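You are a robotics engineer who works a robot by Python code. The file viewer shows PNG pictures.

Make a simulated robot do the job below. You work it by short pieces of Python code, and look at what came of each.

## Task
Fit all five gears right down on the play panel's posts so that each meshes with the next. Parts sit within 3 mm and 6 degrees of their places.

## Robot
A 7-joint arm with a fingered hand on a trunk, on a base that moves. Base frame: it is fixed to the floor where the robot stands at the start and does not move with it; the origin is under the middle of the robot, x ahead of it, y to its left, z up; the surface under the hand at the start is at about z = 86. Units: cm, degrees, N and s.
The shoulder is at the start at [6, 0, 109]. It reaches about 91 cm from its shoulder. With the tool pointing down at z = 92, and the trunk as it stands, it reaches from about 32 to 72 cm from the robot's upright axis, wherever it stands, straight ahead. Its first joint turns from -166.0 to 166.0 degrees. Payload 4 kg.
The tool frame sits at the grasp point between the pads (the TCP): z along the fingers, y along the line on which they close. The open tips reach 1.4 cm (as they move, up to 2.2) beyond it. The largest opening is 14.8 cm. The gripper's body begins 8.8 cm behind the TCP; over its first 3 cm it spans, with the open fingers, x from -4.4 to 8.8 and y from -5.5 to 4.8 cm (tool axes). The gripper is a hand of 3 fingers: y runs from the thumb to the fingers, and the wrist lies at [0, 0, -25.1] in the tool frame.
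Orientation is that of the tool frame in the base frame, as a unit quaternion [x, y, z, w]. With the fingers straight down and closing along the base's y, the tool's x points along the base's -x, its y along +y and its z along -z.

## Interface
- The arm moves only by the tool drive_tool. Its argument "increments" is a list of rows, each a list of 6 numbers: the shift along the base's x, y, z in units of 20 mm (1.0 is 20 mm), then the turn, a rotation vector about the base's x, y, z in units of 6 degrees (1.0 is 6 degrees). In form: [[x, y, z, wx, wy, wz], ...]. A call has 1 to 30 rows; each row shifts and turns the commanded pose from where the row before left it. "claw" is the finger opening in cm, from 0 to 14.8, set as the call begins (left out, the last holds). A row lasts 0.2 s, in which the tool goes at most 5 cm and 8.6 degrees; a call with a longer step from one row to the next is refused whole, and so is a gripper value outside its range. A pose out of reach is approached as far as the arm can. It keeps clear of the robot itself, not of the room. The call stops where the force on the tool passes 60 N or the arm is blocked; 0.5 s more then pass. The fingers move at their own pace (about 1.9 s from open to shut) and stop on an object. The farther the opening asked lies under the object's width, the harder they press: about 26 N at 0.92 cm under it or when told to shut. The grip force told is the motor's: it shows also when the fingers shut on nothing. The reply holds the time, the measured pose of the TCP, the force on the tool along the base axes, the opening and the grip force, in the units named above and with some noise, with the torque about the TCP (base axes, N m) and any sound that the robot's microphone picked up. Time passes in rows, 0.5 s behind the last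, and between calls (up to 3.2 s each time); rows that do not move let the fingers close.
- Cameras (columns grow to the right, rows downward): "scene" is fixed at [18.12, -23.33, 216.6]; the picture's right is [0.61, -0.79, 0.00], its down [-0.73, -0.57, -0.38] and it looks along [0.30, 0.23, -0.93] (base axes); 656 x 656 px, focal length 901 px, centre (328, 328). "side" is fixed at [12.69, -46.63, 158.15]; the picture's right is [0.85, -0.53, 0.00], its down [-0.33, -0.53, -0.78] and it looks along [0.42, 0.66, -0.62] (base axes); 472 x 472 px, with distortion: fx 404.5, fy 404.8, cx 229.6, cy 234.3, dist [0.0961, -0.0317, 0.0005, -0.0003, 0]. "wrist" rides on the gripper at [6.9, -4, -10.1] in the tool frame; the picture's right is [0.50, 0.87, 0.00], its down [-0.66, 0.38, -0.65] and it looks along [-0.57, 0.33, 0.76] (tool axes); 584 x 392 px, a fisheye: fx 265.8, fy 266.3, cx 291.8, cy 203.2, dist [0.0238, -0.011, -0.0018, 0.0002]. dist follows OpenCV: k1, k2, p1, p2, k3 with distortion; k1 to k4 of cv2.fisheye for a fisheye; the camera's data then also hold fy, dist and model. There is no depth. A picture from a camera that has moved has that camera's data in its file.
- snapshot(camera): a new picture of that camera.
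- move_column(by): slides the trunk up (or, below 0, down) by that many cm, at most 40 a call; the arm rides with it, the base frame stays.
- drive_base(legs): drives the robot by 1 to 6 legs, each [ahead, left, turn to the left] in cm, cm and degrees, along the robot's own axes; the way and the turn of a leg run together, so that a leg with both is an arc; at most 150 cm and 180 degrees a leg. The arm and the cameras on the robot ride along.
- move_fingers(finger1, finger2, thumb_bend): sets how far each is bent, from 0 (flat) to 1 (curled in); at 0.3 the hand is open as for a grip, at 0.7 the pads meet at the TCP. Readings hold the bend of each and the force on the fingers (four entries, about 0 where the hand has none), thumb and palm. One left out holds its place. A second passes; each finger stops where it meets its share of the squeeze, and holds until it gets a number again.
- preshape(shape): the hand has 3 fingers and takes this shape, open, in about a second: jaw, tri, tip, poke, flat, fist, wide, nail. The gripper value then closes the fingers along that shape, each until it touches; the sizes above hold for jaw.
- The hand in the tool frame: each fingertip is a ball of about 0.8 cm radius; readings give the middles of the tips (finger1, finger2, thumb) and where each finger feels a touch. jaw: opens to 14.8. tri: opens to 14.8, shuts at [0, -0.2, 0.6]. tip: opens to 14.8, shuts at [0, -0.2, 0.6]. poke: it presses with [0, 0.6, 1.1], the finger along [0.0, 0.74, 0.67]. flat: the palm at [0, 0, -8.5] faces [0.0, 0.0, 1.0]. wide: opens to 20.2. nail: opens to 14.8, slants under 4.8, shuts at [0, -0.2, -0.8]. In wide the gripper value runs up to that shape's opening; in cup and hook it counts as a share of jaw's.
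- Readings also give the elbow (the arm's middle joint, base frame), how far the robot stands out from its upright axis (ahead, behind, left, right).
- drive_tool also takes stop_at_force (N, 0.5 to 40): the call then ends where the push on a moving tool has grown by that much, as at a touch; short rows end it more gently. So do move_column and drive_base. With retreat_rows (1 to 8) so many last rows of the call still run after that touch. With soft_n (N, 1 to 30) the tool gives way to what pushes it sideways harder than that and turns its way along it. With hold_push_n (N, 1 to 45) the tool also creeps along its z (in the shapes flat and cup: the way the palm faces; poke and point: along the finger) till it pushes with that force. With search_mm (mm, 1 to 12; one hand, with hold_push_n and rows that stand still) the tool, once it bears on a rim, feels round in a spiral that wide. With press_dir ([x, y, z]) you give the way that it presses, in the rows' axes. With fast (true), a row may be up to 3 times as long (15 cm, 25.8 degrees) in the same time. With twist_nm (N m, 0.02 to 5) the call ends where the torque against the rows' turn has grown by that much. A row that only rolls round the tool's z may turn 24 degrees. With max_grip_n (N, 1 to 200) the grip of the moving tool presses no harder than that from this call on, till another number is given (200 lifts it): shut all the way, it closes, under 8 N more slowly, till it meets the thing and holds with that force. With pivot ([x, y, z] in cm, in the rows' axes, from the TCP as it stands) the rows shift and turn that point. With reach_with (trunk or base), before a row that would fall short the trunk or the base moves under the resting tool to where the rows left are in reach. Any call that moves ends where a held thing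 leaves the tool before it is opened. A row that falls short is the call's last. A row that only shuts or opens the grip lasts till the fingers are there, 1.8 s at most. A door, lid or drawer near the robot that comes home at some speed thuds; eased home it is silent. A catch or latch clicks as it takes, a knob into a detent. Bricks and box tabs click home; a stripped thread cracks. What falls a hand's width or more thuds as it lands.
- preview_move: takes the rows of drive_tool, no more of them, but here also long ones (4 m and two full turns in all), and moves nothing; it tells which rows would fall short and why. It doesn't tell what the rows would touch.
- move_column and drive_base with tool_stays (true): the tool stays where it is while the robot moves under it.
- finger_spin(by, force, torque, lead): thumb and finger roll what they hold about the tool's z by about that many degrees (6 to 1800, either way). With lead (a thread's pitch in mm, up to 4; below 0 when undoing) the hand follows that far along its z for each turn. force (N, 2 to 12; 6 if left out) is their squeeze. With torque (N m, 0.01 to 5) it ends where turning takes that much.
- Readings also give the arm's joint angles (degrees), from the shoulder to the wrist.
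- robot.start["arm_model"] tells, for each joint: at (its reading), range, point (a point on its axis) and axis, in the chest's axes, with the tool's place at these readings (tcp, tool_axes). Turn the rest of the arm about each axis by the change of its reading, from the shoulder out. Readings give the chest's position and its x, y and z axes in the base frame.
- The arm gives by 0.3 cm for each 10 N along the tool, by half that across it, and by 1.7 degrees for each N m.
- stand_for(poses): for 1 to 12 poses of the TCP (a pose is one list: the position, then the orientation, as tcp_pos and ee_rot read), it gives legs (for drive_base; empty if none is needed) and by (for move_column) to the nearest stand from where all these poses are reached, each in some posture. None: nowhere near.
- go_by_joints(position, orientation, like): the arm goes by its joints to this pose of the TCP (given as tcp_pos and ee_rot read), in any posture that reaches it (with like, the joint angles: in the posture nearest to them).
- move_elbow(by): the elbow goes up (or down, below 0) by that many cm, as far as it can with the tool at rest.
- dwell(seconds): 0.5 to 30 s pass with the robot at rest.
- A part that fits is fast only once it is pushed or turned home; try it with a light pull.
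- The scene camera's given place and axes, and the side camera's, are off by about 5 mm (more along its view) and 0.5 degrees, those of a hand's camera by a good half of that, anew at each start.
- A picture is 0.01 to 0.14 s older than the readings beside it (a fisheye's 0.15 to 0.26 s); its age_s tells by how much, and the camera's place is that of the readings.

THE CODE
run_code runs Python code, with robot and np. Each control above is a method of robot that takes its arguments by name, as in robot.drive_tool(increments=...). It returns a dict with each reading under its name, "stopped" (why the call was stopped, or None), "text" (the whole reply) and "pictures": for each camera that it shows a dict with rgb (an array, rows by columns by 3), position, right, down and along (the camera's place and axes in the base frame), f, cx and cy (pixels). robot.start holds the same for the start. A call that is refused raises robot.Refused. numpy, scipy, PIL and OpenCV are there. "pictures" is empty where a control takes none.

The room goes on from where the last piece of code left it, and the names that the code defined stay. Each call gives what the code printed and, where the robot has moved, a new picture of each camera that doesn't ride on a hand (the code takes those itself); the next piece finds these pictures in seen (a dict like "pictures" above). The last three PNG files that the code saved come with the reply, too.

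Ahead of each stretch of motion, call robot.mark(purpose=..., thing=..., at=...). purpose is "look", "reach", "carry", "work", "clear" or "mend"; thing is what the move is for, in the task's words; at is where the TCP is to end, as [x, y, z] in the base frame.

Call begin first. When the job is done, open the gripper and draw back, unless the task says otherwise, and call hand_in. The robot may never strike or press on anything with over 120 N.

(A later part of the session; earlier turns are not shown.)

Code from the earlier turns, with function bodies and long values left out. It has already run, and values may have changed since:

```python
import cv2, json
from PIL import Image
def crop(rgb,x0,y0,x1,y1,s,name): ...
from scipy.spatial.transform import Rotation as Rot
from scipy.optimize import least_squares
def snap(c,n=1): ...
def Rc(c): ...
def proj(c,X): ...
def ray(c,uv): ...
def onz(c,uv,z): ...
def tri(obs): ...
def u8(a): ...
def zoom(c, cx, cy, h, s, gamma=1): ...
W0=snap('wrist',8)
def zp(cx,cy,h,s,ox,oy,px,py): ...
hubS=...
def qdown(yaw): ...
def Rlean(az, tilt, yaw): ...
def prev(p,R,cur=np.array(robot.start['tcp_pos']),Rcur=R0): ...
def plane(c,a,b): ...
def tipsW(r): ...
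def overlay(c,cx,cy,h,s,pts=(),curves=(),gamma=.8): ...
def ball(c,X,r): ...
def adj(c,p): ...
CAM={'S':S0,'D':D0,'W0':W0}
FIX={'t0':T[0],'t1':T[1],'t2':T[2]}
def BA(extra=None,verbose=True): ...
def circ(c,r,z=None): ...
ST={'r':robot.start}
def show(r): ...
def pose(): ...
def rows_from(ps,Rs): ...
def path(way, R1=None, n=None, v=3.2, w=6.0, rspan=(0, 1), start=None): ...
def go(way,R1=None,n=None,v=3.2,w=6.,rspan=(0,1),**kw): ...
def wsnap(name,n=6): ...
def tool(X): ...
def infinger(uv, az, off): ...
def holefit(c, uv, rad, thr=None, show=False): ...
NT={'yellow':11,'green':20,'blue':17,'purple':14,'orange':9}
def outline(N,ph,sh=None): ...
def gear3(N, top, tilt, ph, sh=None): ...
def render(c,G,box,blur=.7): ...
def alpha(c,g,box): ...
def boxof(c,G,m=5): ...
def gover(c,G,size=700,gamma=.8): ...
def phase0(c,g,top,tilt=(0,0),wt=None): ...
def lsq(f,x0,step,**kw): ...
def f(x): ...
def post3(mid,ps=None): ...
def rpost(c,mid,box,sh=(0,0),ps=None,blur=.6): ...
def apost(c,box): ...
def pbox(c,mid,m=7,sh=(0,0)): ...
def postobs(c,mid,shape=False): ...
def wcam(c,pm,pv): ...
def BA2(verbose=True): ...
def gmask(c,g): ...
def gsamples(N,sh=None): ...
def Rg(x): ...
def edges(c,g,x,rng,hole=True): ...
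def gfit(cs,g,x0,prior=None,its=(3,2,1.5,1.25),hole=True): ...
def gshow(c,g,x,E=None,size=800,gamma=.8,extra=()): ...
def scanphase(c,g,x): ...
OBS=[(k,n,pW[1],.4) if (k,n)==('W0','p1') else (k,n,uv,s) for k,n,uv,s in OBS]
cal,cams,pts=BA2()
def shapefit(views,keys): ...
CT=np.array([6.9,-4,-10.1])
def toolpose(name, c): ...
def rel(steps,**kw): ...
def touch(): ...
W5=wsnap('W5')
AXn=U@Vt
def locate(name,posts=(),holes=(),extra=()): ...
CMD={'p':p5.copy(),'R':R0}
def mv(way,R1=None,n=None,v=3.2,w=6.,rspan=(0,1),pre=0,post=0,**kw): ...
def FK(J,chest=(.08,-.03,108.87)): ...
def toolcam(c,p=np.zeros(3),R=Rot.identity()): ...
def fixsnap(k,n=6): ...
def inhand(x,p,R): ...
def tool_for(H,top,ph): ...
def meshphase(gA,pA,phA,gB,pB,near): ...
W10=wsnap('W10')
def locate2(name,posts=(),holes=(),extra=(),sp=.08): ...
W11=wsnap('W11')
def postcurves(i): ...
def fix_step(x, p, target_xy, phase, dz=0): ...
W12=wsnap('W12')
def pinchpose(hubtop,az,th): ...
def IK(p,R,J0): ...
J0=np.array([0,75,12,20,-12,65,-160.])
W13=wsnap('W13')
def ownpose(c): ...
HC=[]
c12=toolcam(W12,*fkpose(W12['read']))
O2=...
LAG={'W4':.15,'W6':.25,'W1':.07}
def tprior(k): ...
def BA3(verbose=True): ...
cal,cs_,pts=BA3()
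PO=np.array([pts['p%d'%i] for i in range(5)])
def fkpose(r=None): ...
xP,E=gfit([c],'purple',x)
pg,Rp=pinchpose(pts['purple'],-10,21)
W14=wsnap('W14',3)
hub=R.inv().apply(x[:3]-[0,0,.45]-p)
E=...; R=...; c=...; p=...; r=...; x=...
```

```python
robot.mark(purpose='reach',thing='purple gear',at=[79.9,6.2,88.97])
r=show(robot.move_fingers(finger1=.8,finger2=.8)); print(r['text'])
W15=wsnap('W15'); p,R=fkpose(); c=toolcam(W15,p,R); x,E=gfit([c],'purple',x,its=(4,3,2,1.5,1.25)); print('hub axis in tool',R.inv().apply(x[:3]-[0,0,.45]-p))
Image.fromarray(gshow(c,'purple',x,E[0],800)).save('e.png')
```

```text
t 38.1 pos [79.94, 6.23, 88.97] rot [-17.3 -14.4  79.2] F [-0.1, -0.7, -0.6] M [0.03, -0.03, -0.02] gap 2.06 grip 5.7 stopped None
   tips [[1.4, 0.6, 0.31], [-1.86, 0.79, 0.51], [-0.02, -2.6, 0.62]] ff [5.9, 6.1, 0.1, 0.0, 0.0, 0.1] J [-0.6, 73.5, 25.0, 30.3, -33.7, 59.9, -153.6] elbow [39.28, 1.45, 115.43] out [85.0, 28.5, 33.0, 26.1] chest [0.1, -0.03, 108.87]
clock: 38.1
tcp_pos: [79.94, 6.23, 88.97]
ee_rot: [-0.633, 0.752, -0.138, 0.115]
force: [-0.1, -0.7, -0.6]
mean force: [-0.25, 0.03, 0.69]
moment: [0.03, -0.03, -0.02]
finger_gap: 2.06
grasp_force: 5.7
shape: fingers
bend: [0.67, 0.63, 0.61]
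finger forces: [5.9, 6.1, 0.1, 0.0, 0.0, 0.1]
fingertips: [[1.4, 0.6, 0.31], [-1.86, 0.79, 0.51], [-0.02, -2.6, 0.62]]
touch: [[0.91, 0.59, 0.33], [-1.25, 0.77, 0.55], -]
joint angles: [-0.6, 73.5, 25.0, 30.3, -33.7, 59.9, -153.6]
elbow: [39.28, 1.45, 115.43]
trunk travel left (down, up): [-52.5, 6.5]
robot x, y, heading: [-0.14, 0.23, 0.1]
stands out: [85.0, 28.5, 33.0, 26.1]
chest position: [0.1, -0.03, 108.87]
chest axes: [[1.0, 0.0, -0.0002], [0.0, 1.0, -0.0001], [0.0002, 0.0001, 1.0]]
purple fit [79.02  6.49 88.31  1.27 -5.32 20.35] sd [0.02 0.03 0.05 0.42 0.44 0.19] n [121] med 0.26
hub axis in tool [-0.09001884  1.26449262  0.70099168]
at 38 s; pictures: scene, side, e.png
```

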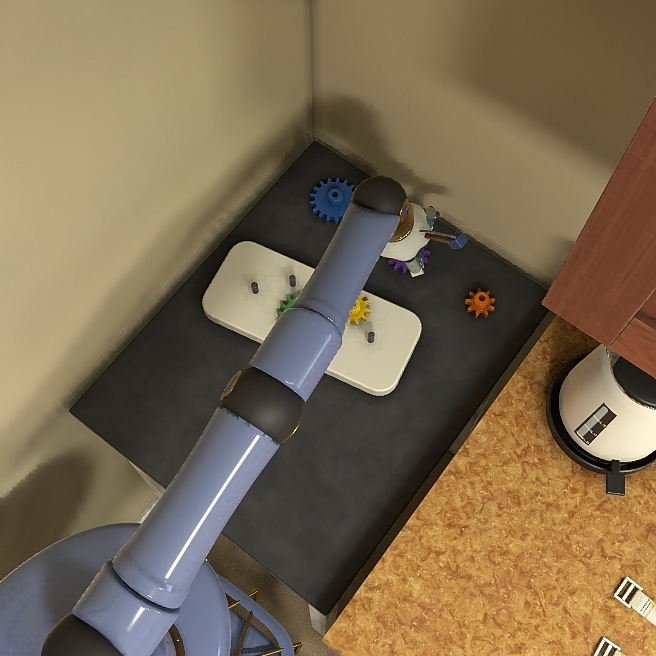

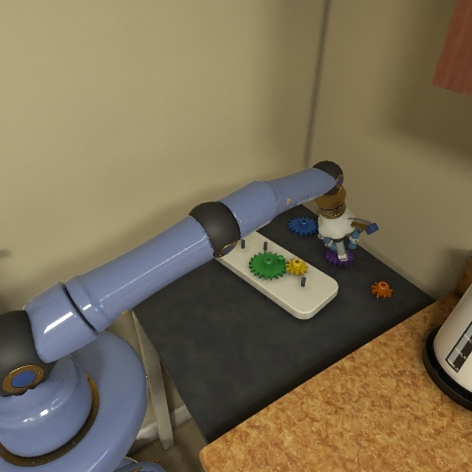

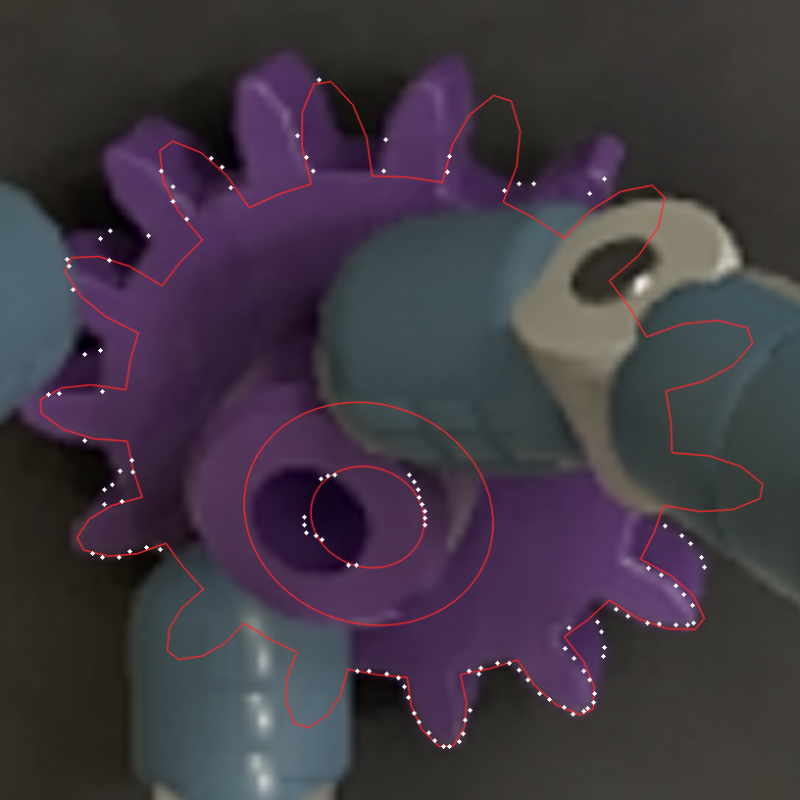

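```python
def findhole(c,g,uv,win=22):
    im=cv2.GaussianBlur(c['rgb'].astype(np.float32),(0,0),1).sum(2); u,v=int(uv[0]),int(uv[1])
    k=cv2.GaussianBlur(im,(0,0),4)-cv2.GaussianBlur(im,(0,0),10); M=cv2.GaussianBlur(gmask(c,g),(0,0),8)
    sub=(k*(M>.6))[v-win:v+win,u-win:u+win]; j,i=np.unravel_index(np.argmin(sub),sub.shape)
    return holefit(c,(u-win+i,v-win+j),10)[0]
def refit(c,g,x,tilts=((0,0),)):
    h=findhole(c,g,proj(c,x[:3])[0]); d=ray(c,h)[0]; top=c['position']+d*np.linalg.norm(x[:3]-c['position']); best=None
    for tl in tilts:
        y=np.r_[top,tl,0]; y[5]=scanphase(c,g,y); P_=360/NT[g]; y[5]=x[5]+(y[5]-x[5]+P_/2)%P_-P_/2
        y,E=gfit([c],g,y,its=(3,3,2,1.5,1.25)); sc=E[0][3].sum()
        if best is None or sc>best[0]: best=(sc,y,E)
    return best[1],best[2]
x,E=refit(c,'purple',xP,((0,0),(0,-6),(5,0),(-5,0))); print('hub axis in tool',R.inv().apply(x[:3]-[0,0,.45]-p))
Image.fromarray(gshow(c,'purple',x,E[0],800)).save('e.png')
```

```text
purple fit [79.42  6.52 88.75 -4.2   0.1  25.05] sd [0.01 0.01 0.02 0.18 0.16 0.09] n [273] med 0.13
purple fit [79.42  6.52 88.75 -4.22  0.12 25.06] sd [0.01 0.01 0.02 0.18 0.16 0.09] n [274] med 0.13
purple fit [79.42  6.52 88.74 -4.22  0.11 25.05] sd [0.01 0.01 0.02 0.18 0.16 0.09] n [273] med 0.14
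purple fit [79.42  6.52 88.75 -4.2   0.09 25.05] sd [0.01 0.01 0.02 0.18 0.16 0.09] n [273] med 0.13
hub axis in tool [-0.19342328  0.74024316  0.43209545]
at 38 s; pictures: e.png
```

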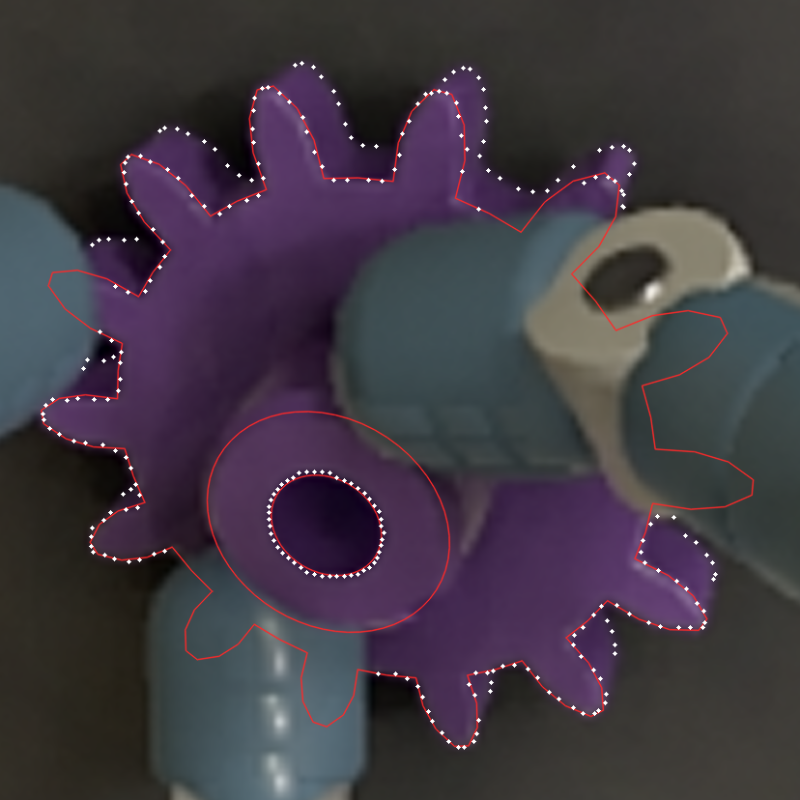

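```python
ZT=float(PO[:,2].mean()+1.21); print(ZT)
xP=x; H=inhand(x,p,R)
S15=fixsnap('S'); D15=fixsnap('D'); PRI=[.08,.08,.04,.3,.3,30]
xY,E=gfit([cams['W13']],'yellow',np.r_[PO[3][:2],ZT,0,0,3.2],prior=PRI,hole=False)
xY2,E2=gfit([c,D15,S15],'yellow',np.r_[PO[3][:2],ZT,0,0,3.2],prior=PRI,hole=False)
xG,E3=gfit([cams['W13']],'green',np.r_[PO[2][:2],ZT,0,0,10.1],prior=PRI,hole=False)
ph=meshphase('yellow',PO[3],xY[5],'purple',PO[4],x[5]-4); print('purple phase',x[5],'->',ph)
pt,Rt=tool_for(H,np.r_[PO[4][:2],ZT+3.2],ph); print(pt,IK(pt,Rt,np.array(r['joint angles'])))
CMD['p'],CMD['R']=p.copy(),R
way=[p+[-.4,0,2.5],p+[-2.5,-.5,6.8],(pt[0]+2,pt[1]+.4,pt[2]+1.2),pt]
rows=path(way,Rt,None,2.6,6.,(0.15,.9),start=(CMD['p'],CMD['R'])); print(len(rows),robot.preview_move(increments=rows)['text'])
```

```text
91.24260006952625
yellow fit [ 6.533e+01  7.090e+00  9.124e+01  1.000e-02 -2.700e-01  2.850e+00] sd [0.03 0.02 0.03 0.28 0.24 0.3 ] n [102] med 0.15
yellow fit [ 6.530e+01  7.050e+00  9.132e+01  2.200e-01 -1.000e-02  2.990e+00] sd [0.01 0.01 0.01 0.18 0.18 0.19] n [176, 156, 124] med 0.19
green fit [ 5.988e+01  1.142e+01  9.122e+01 -1.300e-01 -8.000e-02  9.890e+00] sd [0.04 0.02 0.03 0.17 0.17 0.15] n [188] med 0.14
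purple phase 25.05963203319672 -> 11.74703571031434
[63.4240095   1.49464959 94.63910877] (array([  10.,   34.,   18.,   96.,  -28.,   35., -131.]), np.float64(0.0))
11 every row is in reach
fingertips at the last pose, as now bent (base frame): [[62.3, 0.3, 94.1], [63.6, 3.5, 94.1], [65.8, 0.4, 95.0]]
at 38 s; pictures: scene, side
```

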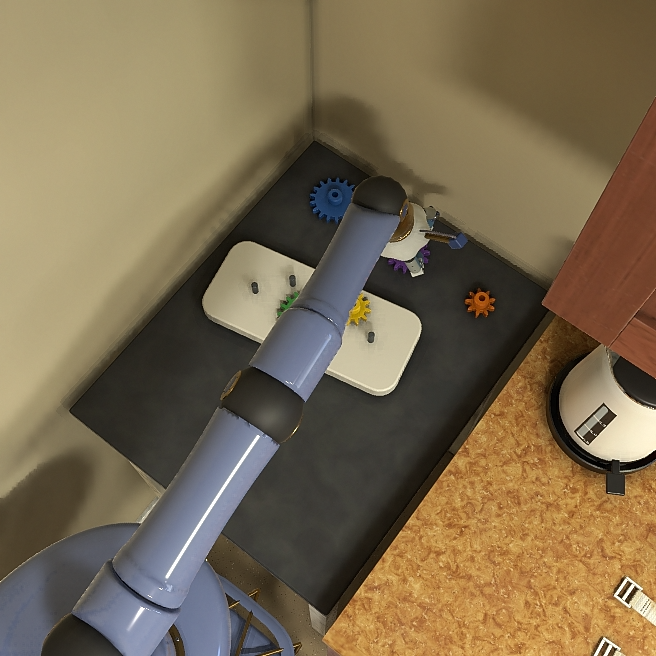

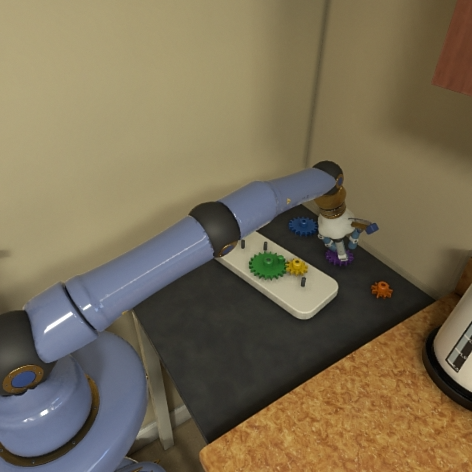

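```python
robot.mark(purpose='carry',thing='purple gear',at=[63.4,1.5,91.45])
r=mv([p+[-.4,0,2.0]],n=3); touch()
W16=wsnap('W16'); p,R=fkpose(); c=toolcam(W16,p,R)
x0=np.r_[p+R.apply(H[0]),xP[3:]]; x,E=refit(c,'purple',x0,((-4,0),(0,-6),(0,6))); H2=inhand(x,p,R); print('in tool',H[0],H2[0],(H2[1]*H[1].inv()).as_rotvec(degrees=True))
Image.fromarray(gshow(c,'purple',x,E[0],800)).save('e.png')
```

```text
t 39.1 pos [79.46, 6.2, 90.99] rot [-17.4 -14.5  79.2] F [1.3, 0.8, -0.2] M [-0.01, 0.0, -0.01] gap 2.07 grip 5.6 stopped None
   tips [[1.4, 0.6, 0.31], [-1.86, 0.79, 0.51], [-0.02, -2.6, 0.62]] ff [5.8, 5.8, 0.0, 0.0, 0.0, 0.1] J [0.0, 70.3, 25.1, 33.5, -33.5, 60.2, -153.0] elbow [38.75, 1.49, 117.17] out [84.6, 28.5, 32.9, 26.1] chest [0.09, -0.04, 108.87]
   reading - account [-0.06 -0.04  0.03]
['touch: [[0.95, 0.66, 0.27], [-1.34, 0.85, 0.51], -]']
purple fit [78.96  6.54 90.74 -5.07 -1.13 24.59] sd [0.01 0.01 0.02 0.2  0.17 0.09] n [265] med 0.14
purple fit [78.96  6.54 90.74 -5.06 -1.14 24.59] sd [0.01 0.01 0.02 0.19 0.17 0.09] n [265] med 0.14
purple fit [78.96  6.54 90.74 -5.05 -1.12 24.6 ] sd [0.01 0.01 0.02 0.2  0.17 0.09] n [265] med 0.14
in tool [-0.19293362  0.58060896  0.01136194] [-0.19492761  0.58615548  0.0084506 ] [1.33764318 0.73282819 0.21414472]
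at 39 s; pictures: scene, side, e.png
```

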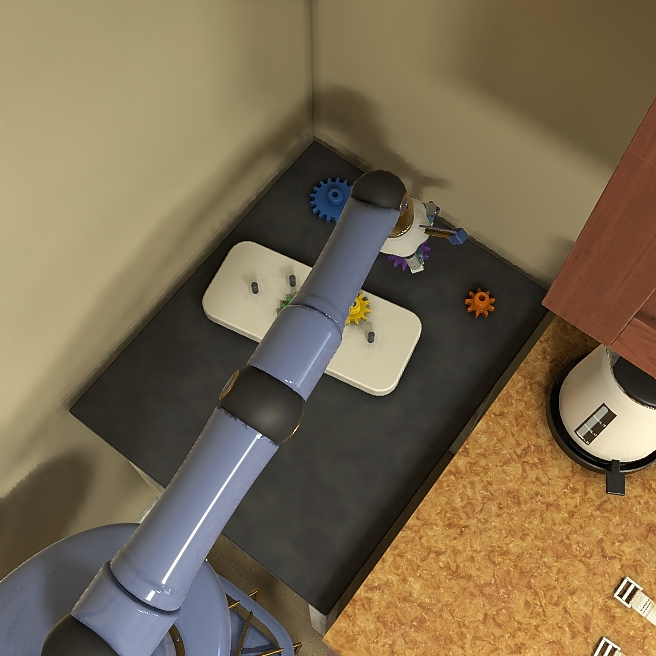

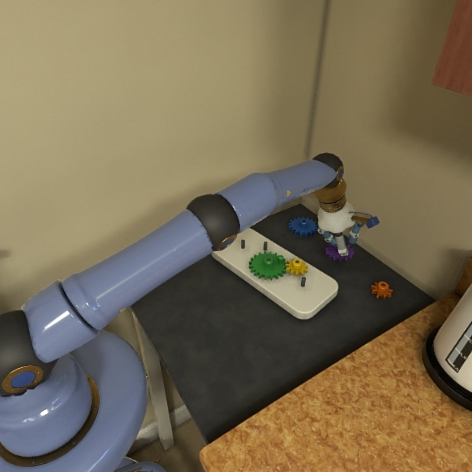

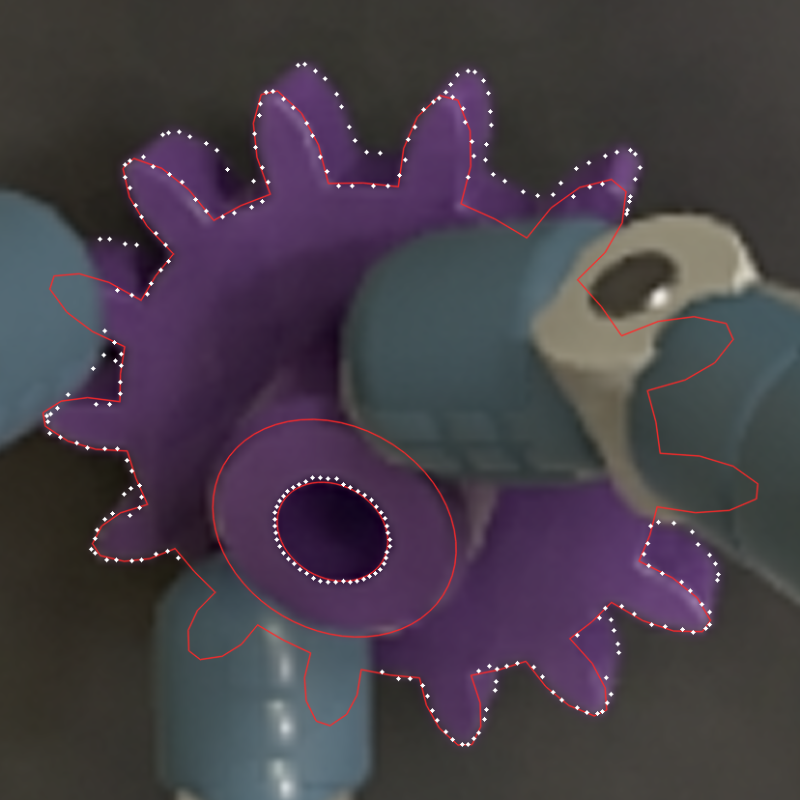

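```python
H=H2; pt,Rt=tool_for(H,np.r_[PO[4][:2],ZT+3.0],ph); print(pt)
CMD['p'],CMD['R']=p.copy(),R
robot.mark(purpose='carry',thing='purple gear',at=[float(pt[0]),float(pt[1]),91.45])
r=mv([p+[-2,-.5,4.6],(pt[0]+2,pt[1]+.3,pt[2]+1.2),pt],Rt,None,2.4,6.,(0.05,.9),post=2); touch()
W17=wsnap('W17'); p,R=fkpose(); c=toolcam(W17,p,R); print('fk',p,(R*Rt.inv()).as_rotvec(degrees=True))
x,E=refit(c,'purple',np.r_[p+R.apply(H[0]),0,0,ph]); H2=inhand(x,p,R); print('in tool',H[0],H2[0],(H2[1]*H[1].inv()).as_rotvec(degrees=True))
Image.fromarray(overlay(c,292,196,292,2,[PO,[pts[g] for g in('orange','blue')]])[192:192+784]).save('d.png')
```

```text
[63.43599691  1.49094818 94.42341502]
t 41.9 pos [63.4, 1.48, 94.58] rot [-14.  -15.6  65.8] F [1.5, -0.2, 0.2] M [0.01, 0.02, 0.01] gap 2.07 grip 5.4 stopped None
   tips [[1.4, 0.6, 0.31], [-1.86, 0.79, 0.51], [-0.02, -2.6, 0.62]] ff [5.8, 5.7, 0.0, 0.1, 0.0, 0.0] J [13.4, 35.0, 23.0, 95.2, -30.2, 35.9, -130.8] elbow [27.67, -3.44, 134.39] out [68.4, 28.5, 33.0, 26.1] chest [0.08, -0.03, 108.87]
   reading - account [-0.04 -0.01  0.16]
['mean force: [-0.29, 0.43, -0.1]', 'touch: [[0.94, 0.58, 0.41], [-1.23, 0.79, 0.45], -]']
fk [63.4058133   1.5169371  94.48475244] [ 0.03108136 -0.34379979  0.09780061]
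purple fit [63.    1.96 94.26 -0.31 -0.19 11.86] sd [0.01 0.01 0.02 0.2  0.2  0.12] n [199] med 0.16
in tool [-0.19492761  0.58615548  0.0084506 ] [-0.23043977  0.59153729  0.05567455] [-0.00989834  0.34638797 -0.13266283]
at 42 s; pictures: scene, side, d.png
```

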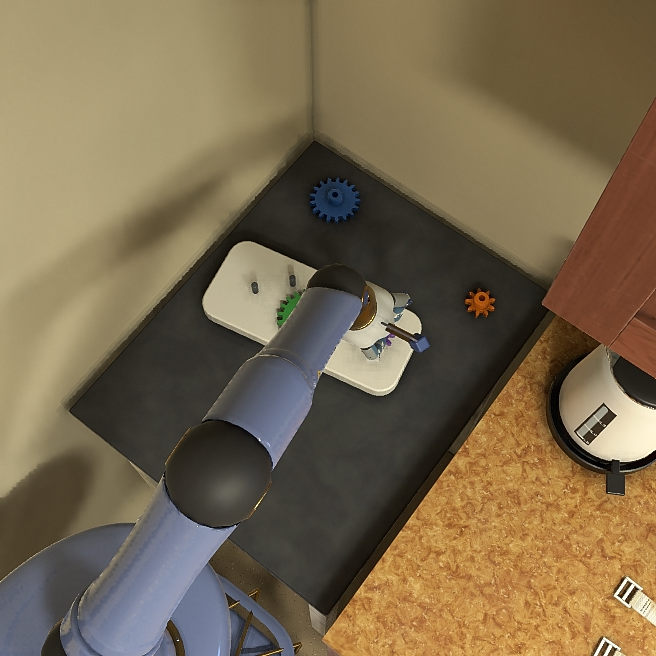

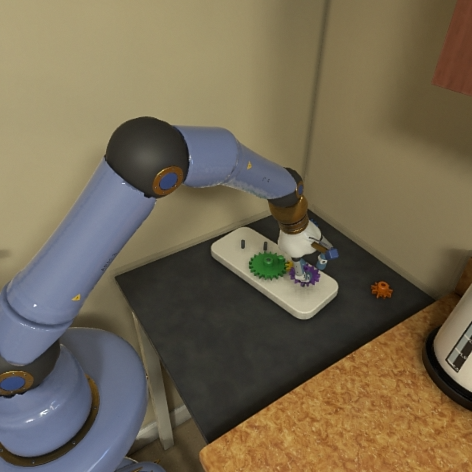

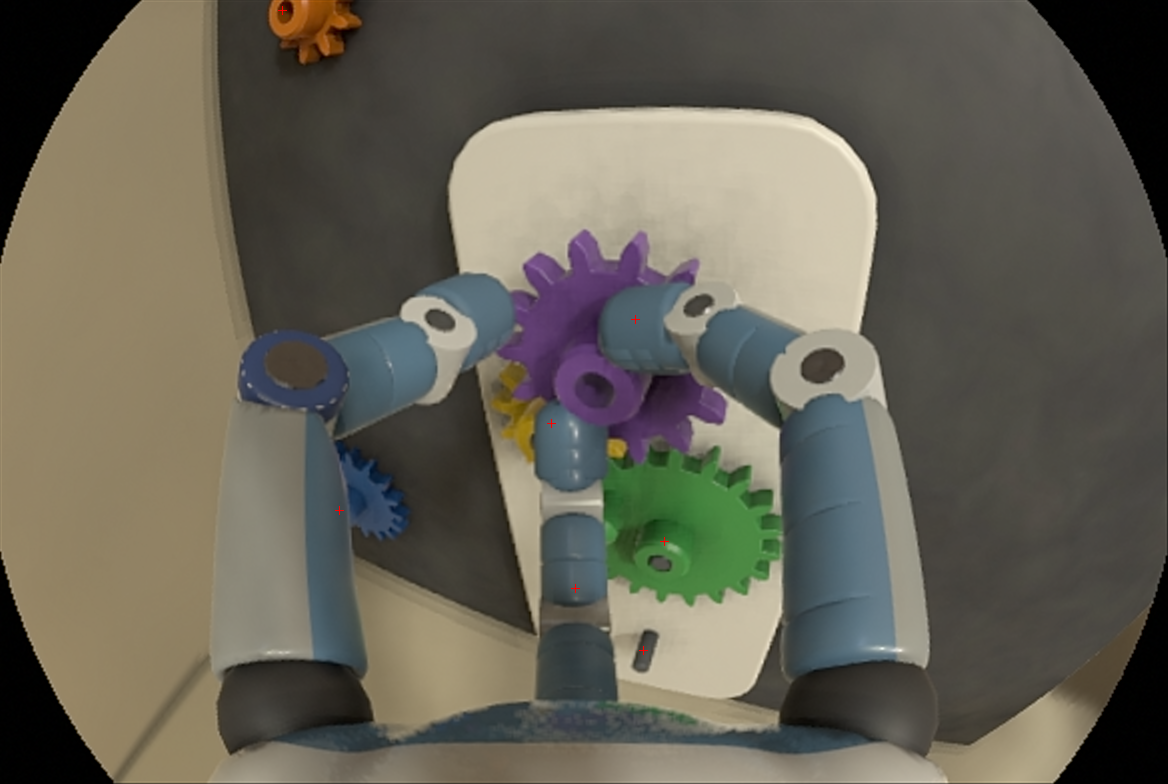

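```python
c,p,R=locate2('W17',posts=(0,),holes=[(PO[2]+[0,0,1.2],(330,281.5),5),(pts['orange'],(142.5,6.5),4.5)],sp=.06)
x,E=gfit([c],'purple',x); print('in tool',inhand(x,p,R)[0])
xg,Eg=gfit([c],'green',xG,prior=[1,1,.03,.3,.3,30],hole=False); print(PO[2])
D17=fixsnap('D',8); x2,E2=gfit([D17],'purple',x,prior=[1,1,.03,.3,.3,30]); x3,E3=gfit([c,D17],'purple',x)
bot=x[:3]+Rg(x).apply([0,0,-2.33]); print('bore bottom',bot,'need',PO[4][:2]-bot[:2],'phase',x[5],ph)
Image.fromarray(np.hstack([gshow(c,'purple',x,E[0],600),gshow(D17,'purple',x,E2[0],600),gshow(c,'green',xg,Eg[0],600)])).save('e.png')
```

```text
W17 shift [ 0.08 -0.04  0.06 -0.04 -0.02 -0.04] res [ 0.9 -0.8 -1.5  1.1 -0.4 -0.9] tool [63.48  1.48 94.55]
purple fit [63.08  1.92 94.32 -0.35 -0.21 11.82] sd [0.01 0.01 0.02 0.2  0.2  0.12] n [201] med 0.15
in tool [-0.23164307  0.59084425  0.05634957]
green fit [5.987e+01 1.149e+01 9.124e+01 0.000e+00 2.000e-02 9.820e+00] sd [0.01 0.02 0.02 0.13 0.16 0.09] n [288] med 0.13
[59.87614077 11.46768501 90.03599451]
purple fit [62.99  1.85 94.32 -0.33 -0.19 11.53] sd [0.05 0.05 0.03 0.29 0.29 0.87] n [77] med 0.13
purple fit [63.08  1.92 94.31 -0.29 -0.17 11.83] sd [0.01 0.01 0.02 0.19 0.19 0.11] n [206, 81] med 0.18
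bore bottom [63.08985155  1.90323703 91.98989747] need [-0.08129624 -0.00455602] phase 11.817089206381073 11.74703571031434
at 42 s; pictures: e.png
```

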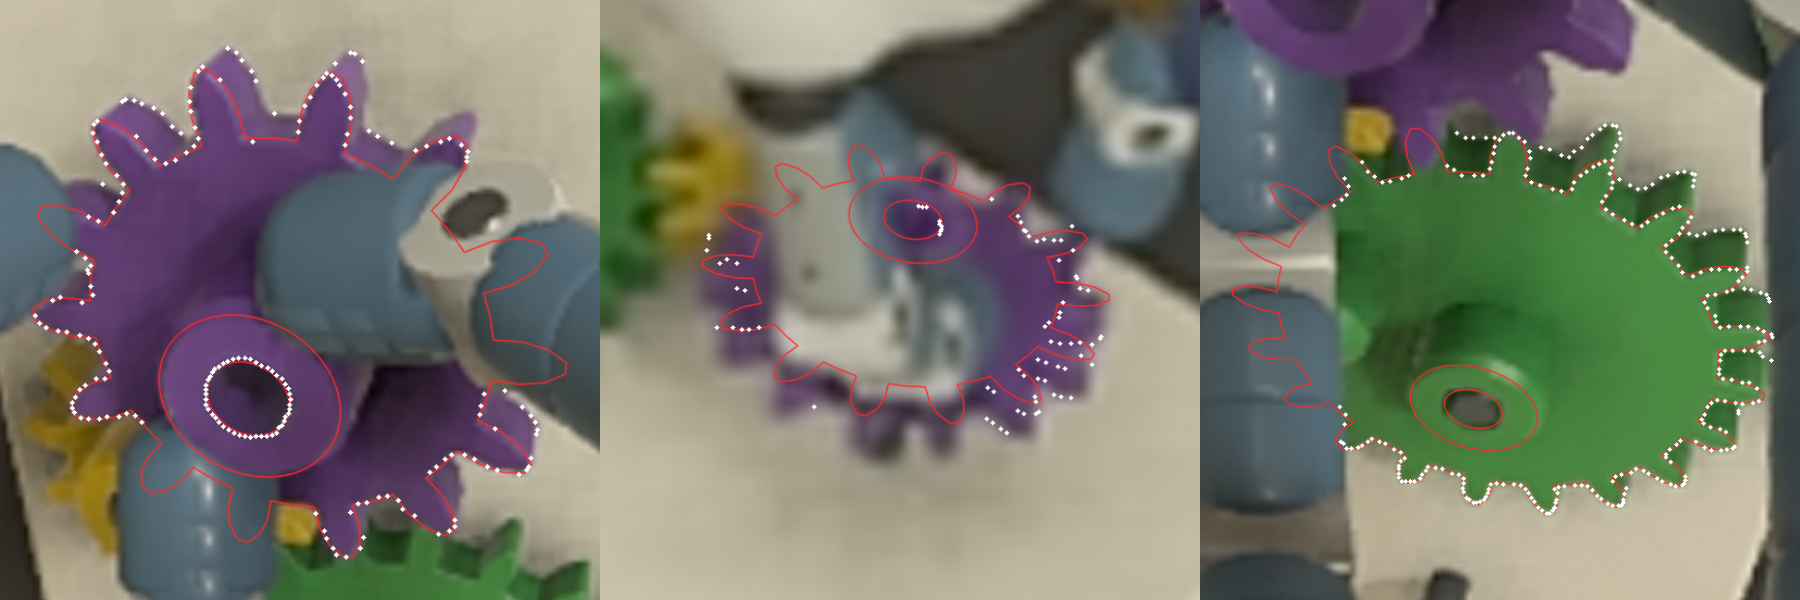

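```python
H=inhand(x,p,R)
robot.mark(purpose='carry',thing='purple gear',at=[63.42,1.48,91.45])
r=rel([(-.06,0,-.35),(0,0,-.3),(0,0,-.25)]+[(0,0,-.4)]*6,stop_at_force=3); touch()
W18=wsnap('W18'); p,R=fkpose(); c=toolcam(W18,p,R); print('fk',p)
x,E=gfit([c],'purple',np.r_[p+R.apply(H[0]),0,0,ph],hole=False,its=(4,3,2,1.5,1.25))
Image.fromarray(u8(cv2.resize(W18['rgb'],None,fx=2,fy=2,interpolation=cv2.INTER_CUBIC))).save('d.png')
Image.fromarray(gshow(c,'purple',x,E[0],700)).save('e.png')
```

```text
t 44.5 pos [63.37, 1.5, 91.32] rot [-14.  -15.3  65.9] F [-0.2, -0.9, 0.8] M [0.0, 0.02, 0.02] gap 2.06 grip 6.1 stopped stopped in row 9: the force on the tool changed by as much as was asked; the commanded pose now lies on the row's line, as far along as the tool got
   tips [[1.43, 0.63, 0.23], [-1.86, 0.79, 0.51], [-0.02, -2.6, 0.62]] ff [6.1, 6.2, 0.1, 0.0, 0.0, 0.1] J [12.0, 37.6, 20.9, 96.5, -32.4, 32.0, -128.4] elbow [28.88, -3.53, 133.8] out [68.3, 28.5, 32.9, 26.1] chest [0.08, -0.03, 108.87]
['touch: [[1.0, 0.57, 0.24], [-1.24, 0.73, 0.5], -]']
fk [63.36530562  1.48112618 91.35882817]
purple fit [ 6.298e+01  1.900e+00  9.118e+01 -1.200e-01 -7.000e-02  1.142e+01] sd [0.01 0.01 0.02 0.3  0.26 0.13] n [178] med 0.11
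at 44 s; pictures: scene, side, d.png, e.png
```

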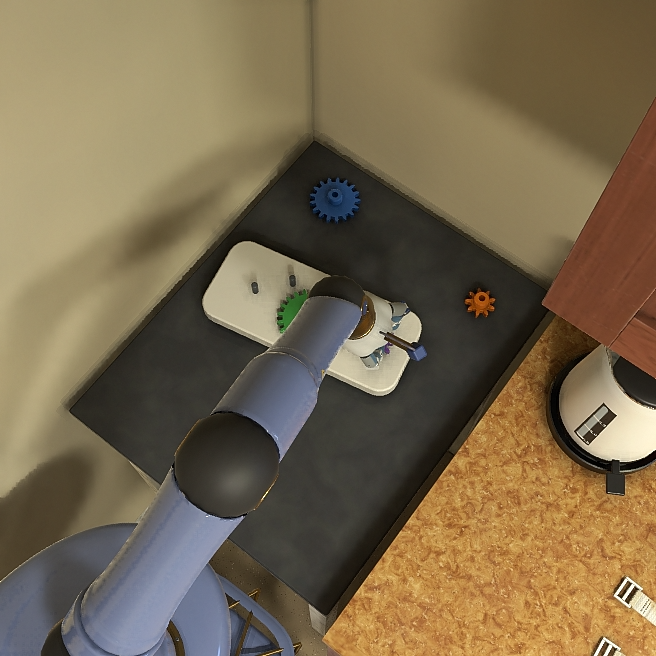

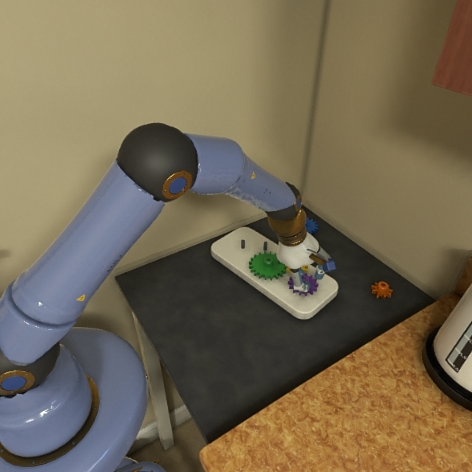

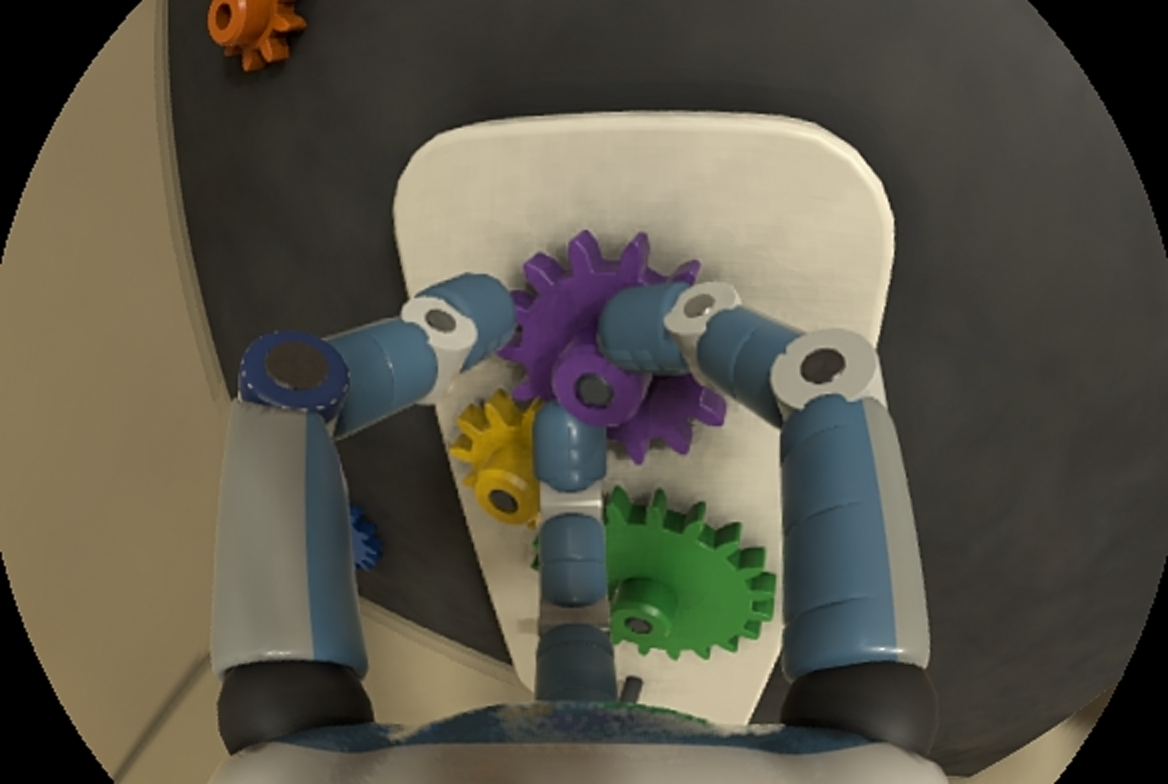

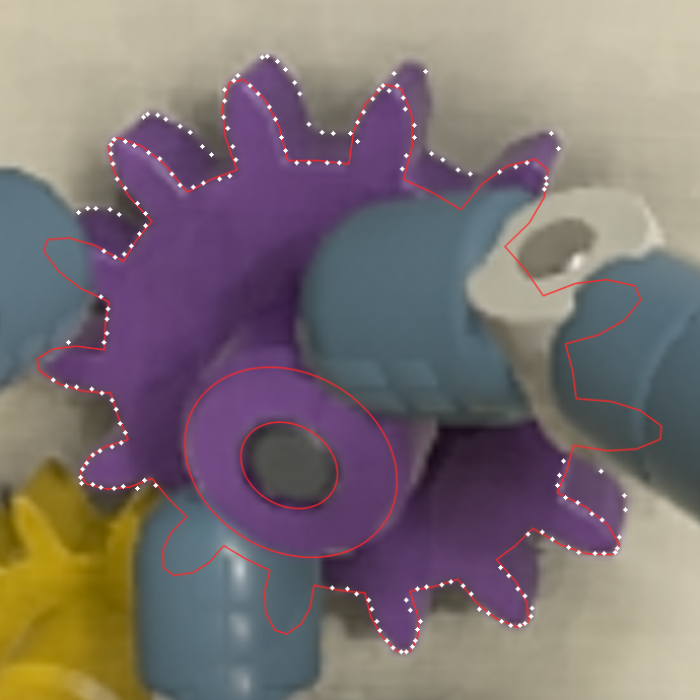

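```python
def pinchpose(hubtop,az,th):
    R=Rlean(az,th,az+90); s,c_=np.sin(np.radians(th)),np.cos(np.radians(th))
    hgt=.97+(1.18-1.02)*s+(.53-.5)*c_      # open tips just clear of the disc
    return np.r_[hubtop[:2],hubtop[2]-1.455+hgt]-R.apply([0,1.02,.5]),R
CMD['p'],CMD['R']=p.copy(),R; p0=p.copy()
pg,Rp=pinchpose(pts['orange'],-20,22); hov=pg+[-1.0,.35,2.8]; print(pg,IK(pg,Rp,J0))
robot.mark(purpose='clear',thing='purple gear',at=[63.4,1.5,94.2])
r=rel([(0,0,.1),(0,0,.35),(0,0,1.0),(0,0,1.3)],claw=3.3); CMD['p']=p0+[0,0,2.75]
way=[(65,.5,95.2),(75,-5.7,94.6),hov]
rows=path(way,Rp,None,3.0,7.,(0.03,.92),start=(CMD['p'],CMD['R'])); print(len(rows),robot.preview_move(increments=rows)['text'])
robot.mark(purpose='reach',thing='orange gear',at=[float(v) for v in pg])
r=mv(way,Rp,None,3.0,7.,(0.03,.92),post=2)
W19=wsnap('W19'); p,R=fkpose(); c=toolcam(W19,p,R); print('fk',p,hov,(R*Rp.inv()).as_rotvec(degrees=True))
x=np.r_[pts['orange'],0,0,0]; x[5]=scanphase(c,'orange',x); xO,E=gfit([c],'orange',x,its=(4,3,2,1.5,1.25))
Image.fromarray(overlay(c,292,196,292,2,[PO,[pts[g] for g in('orange','blue')]])[192:192+784]).save('d.png')
Image.fromarray(gshow(c,'orange',xO,E[0],700)).save('e.png')
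```

```text
[80.0926825  -7.91698635 88.90800329] (array([   6.,   72.,    7.,   32.,  -15.,   56., -159.]), np.float64(0.0))
t 45.7 pos [63.41, 1.47, 94.24] rot [-14.  -15.3  65.9] F [-0.4, 0.2, -0.1] M [0.04, 0.01, 0.0] gap 3.18 grip 0.1 stopped None
   tips [[1.65, 0.58, 0.34], [-2.0, 0.79, 0.46], [0.0, -2.55, 0.61]] ff [1.0, 0.9, 0.0, 0.1, 0.1, 0.1] J [13.4, 35.1, 23.0, 95.4, -30.6, 35.5, -130.4] elbow [27.81, -3.85, 134.48] out [68.3, 28.5, 33.0, 26.1] chest [0.09, -0.03, 108.87]
9 every row is in reach
fingertips at the last pose, as now bent (base frame): [[78.1, -8.9, 91.3], [79.3, -5.5, 91.0], [81.5, -8.5, 92.1]]
t 48.4 pos [79.07, -7.67, 91.57] rot [-19.2 -13.2  68.8] F [0.4, -0.9, -0.4] M [-0.02, 0.0, 0.04] gap 3.15 grip 0.0 stopped None
   tips [[1.45, 0.75, 0.29], [-1.98, 0.78, 0.54], [0.0, -2.55, 0.61]] ff [2.4, 2.4, 0.0, 0.0, 0.0, 0.0] J [11.3, 67.0, 23.3, 39.0, -32.6, 57.0, -151.9] elbow [38.07, -5.11, 119.06] out [84.0, 28.5, 32.9, 26.1] chest [0.1, -0.03, 108.87]
   reading - account [-0.02 -0.1  -0.14]
fk [79.0814896  -7.6516149  91.66365436] [79.0926825  -7.56698635 91.70800329] [-0.14366371  0.04627791 -0.35684139]
orange fit [79.44 -7.72 88.17 -0.78 -1.98 33.37] sd [0.18 0.28 0.89 2.55 1.93 4.8 ] n [17] med 0.15
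at 48 s; pictures: scene, side, d.png, e.png
```

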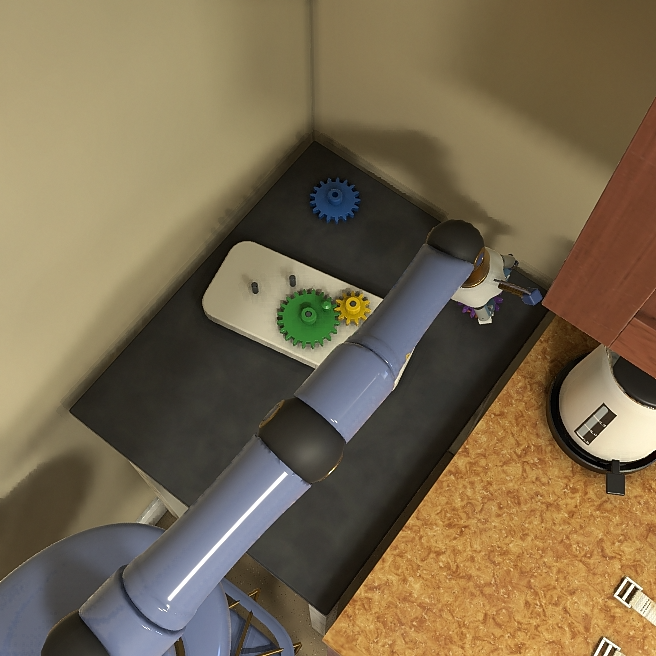

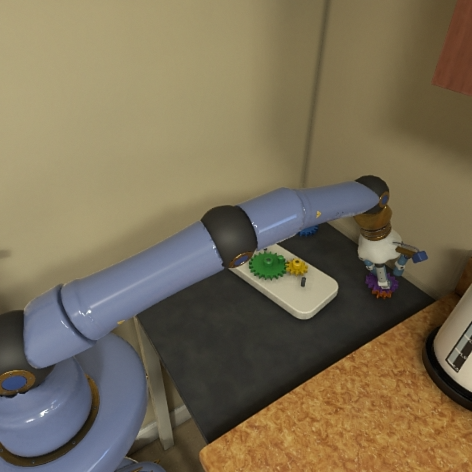

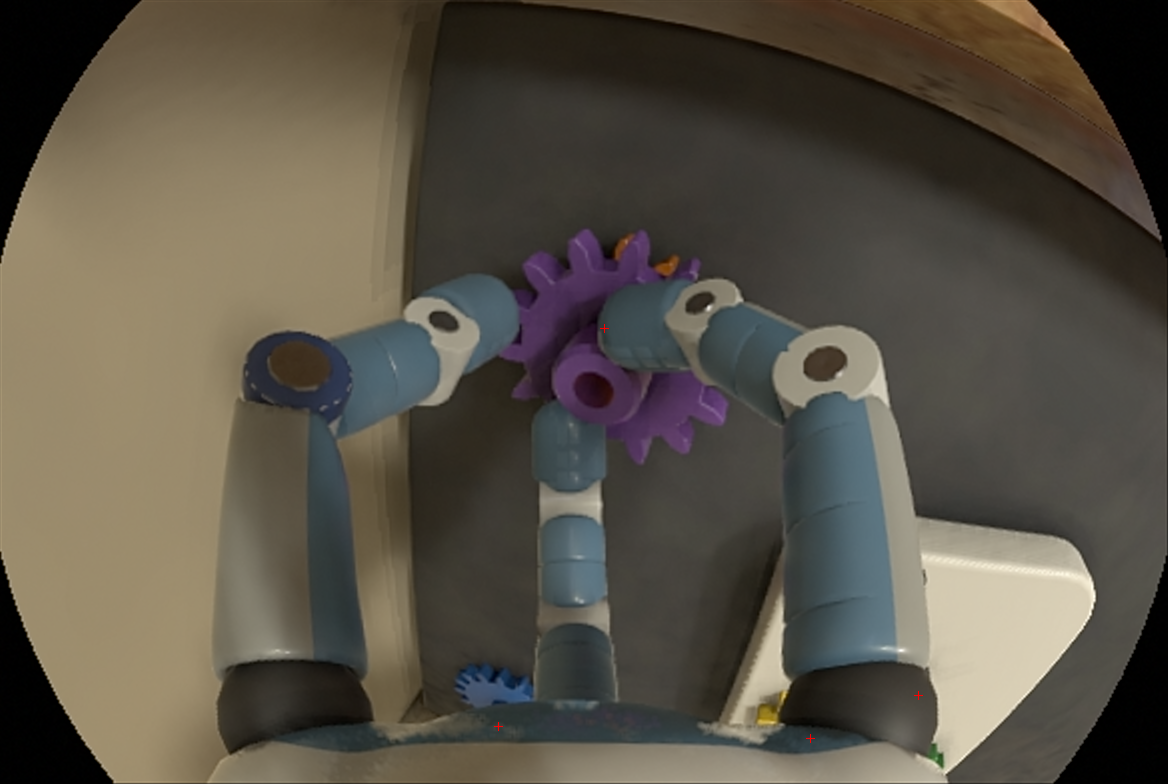

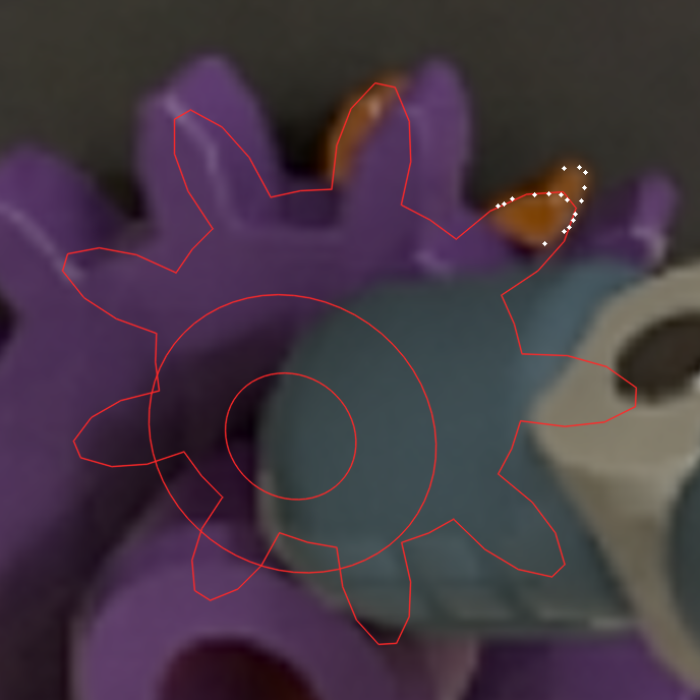

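```python
robot.mark(purpose='mend',thing='purple gear',at=[63.42,1.48,91.45])
r=show(robot.move_fingers(finger1=.8,finger2=.8)); touch()
W20=wsnap('W20'); p,R=fkpose(); c=toolcam(W20,p,R)
x,E=refit(c,'purple',np.r_[p+R.apply(H[0]),0,0,ph+3],((0,0),(0,-4),(0,4))); H2=inhand(x,p,R); print('in tool',H[0],H2[0],(H2[1]*H[1].inv()).as_rotvec(degrees=True))
S20=fixsnap('S'); D20=fixsnap('D')
xY,E2=gfit([S20],'yellow',xY,prior=PRI,hole=False); xG,E3=gfit([S20],'green',xG,prior=PRI,hole=False)
Image.fromarray(np.hstack([gshow(c,'purple',x,E[0],600),gshow(S20,'yellow',xY,E2[0],600),gshow(S20,'green',xG,E3[0],600)])).save('e.png')
```

```text
t 49.2 pos [79.07, -7.67, 91.58] rot [-19.3 -13.2  68.7] F [0.5, 0.5, 0.6] M [0.02, -0.02, 0.0] gap 1.88 grip 4.7 stopped None
   tips [[1.52, 0.49, 0.41], [-1.91, 0.79, 0.71], [0.0, -2.55, 0.61]] ff [5.2, 5.2, 0.1, 0.0, 0.0, 0.1] J [11.3, 67.0, 23.3, 39.0, -32.5, 57.0, -151.8] elbow [37.92, -5.05, 119.08] out [84.0, 28.5, 32.9, 26.1] chest [0.1, -0.04, 108.87]
['mean force: [0.06, 0.04, -0.13]', 'touch: [[0.99, 0.64, 0.26], [-1.31, 0.69, 0.56], -]']
purple fit [78.81 -7.23 91.37 -8.88  1.23 14.35] sd [0.01 0.01 0.02 0.22 0.2  0.12] n [230] med 0.13
purple fit [78.81 -7.23 91.37 -8.88  1.22 14.34] sd [0.01 0.01 0.02 0.22 0.2  0.12] n [229] med 0.13
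purple fit [78.81 -7.23 91.37 -8.87  1.24 14.35] sd [0.01 0.01 0.02 0.22 0.2  0.12] n [230] med 0.13
in tool [-0.23164307  0.59084425  0.05634957] [-0.27683651  0.47568555  0.12758433] [-1.19755611  3.21801733 -1.58622524]
yellow fit [ 6.535e+01  7.080e+00  9.123e+01  9.000e-02 -3.100e-01  2.940e+00] sd [0.02 0.02 0.04 0.28 0.28 0.22] n [255] med 0.15
green fit [ 5.989e+01  1.143e+01  9.122e+01 -3.100e-01  1.000e-02  9.850e+00] sd [0.02 0.01 0.04 0.23 0.24 0.09] n [496] med 0.15
at 49 s; pictures: scene, side, e.png
```

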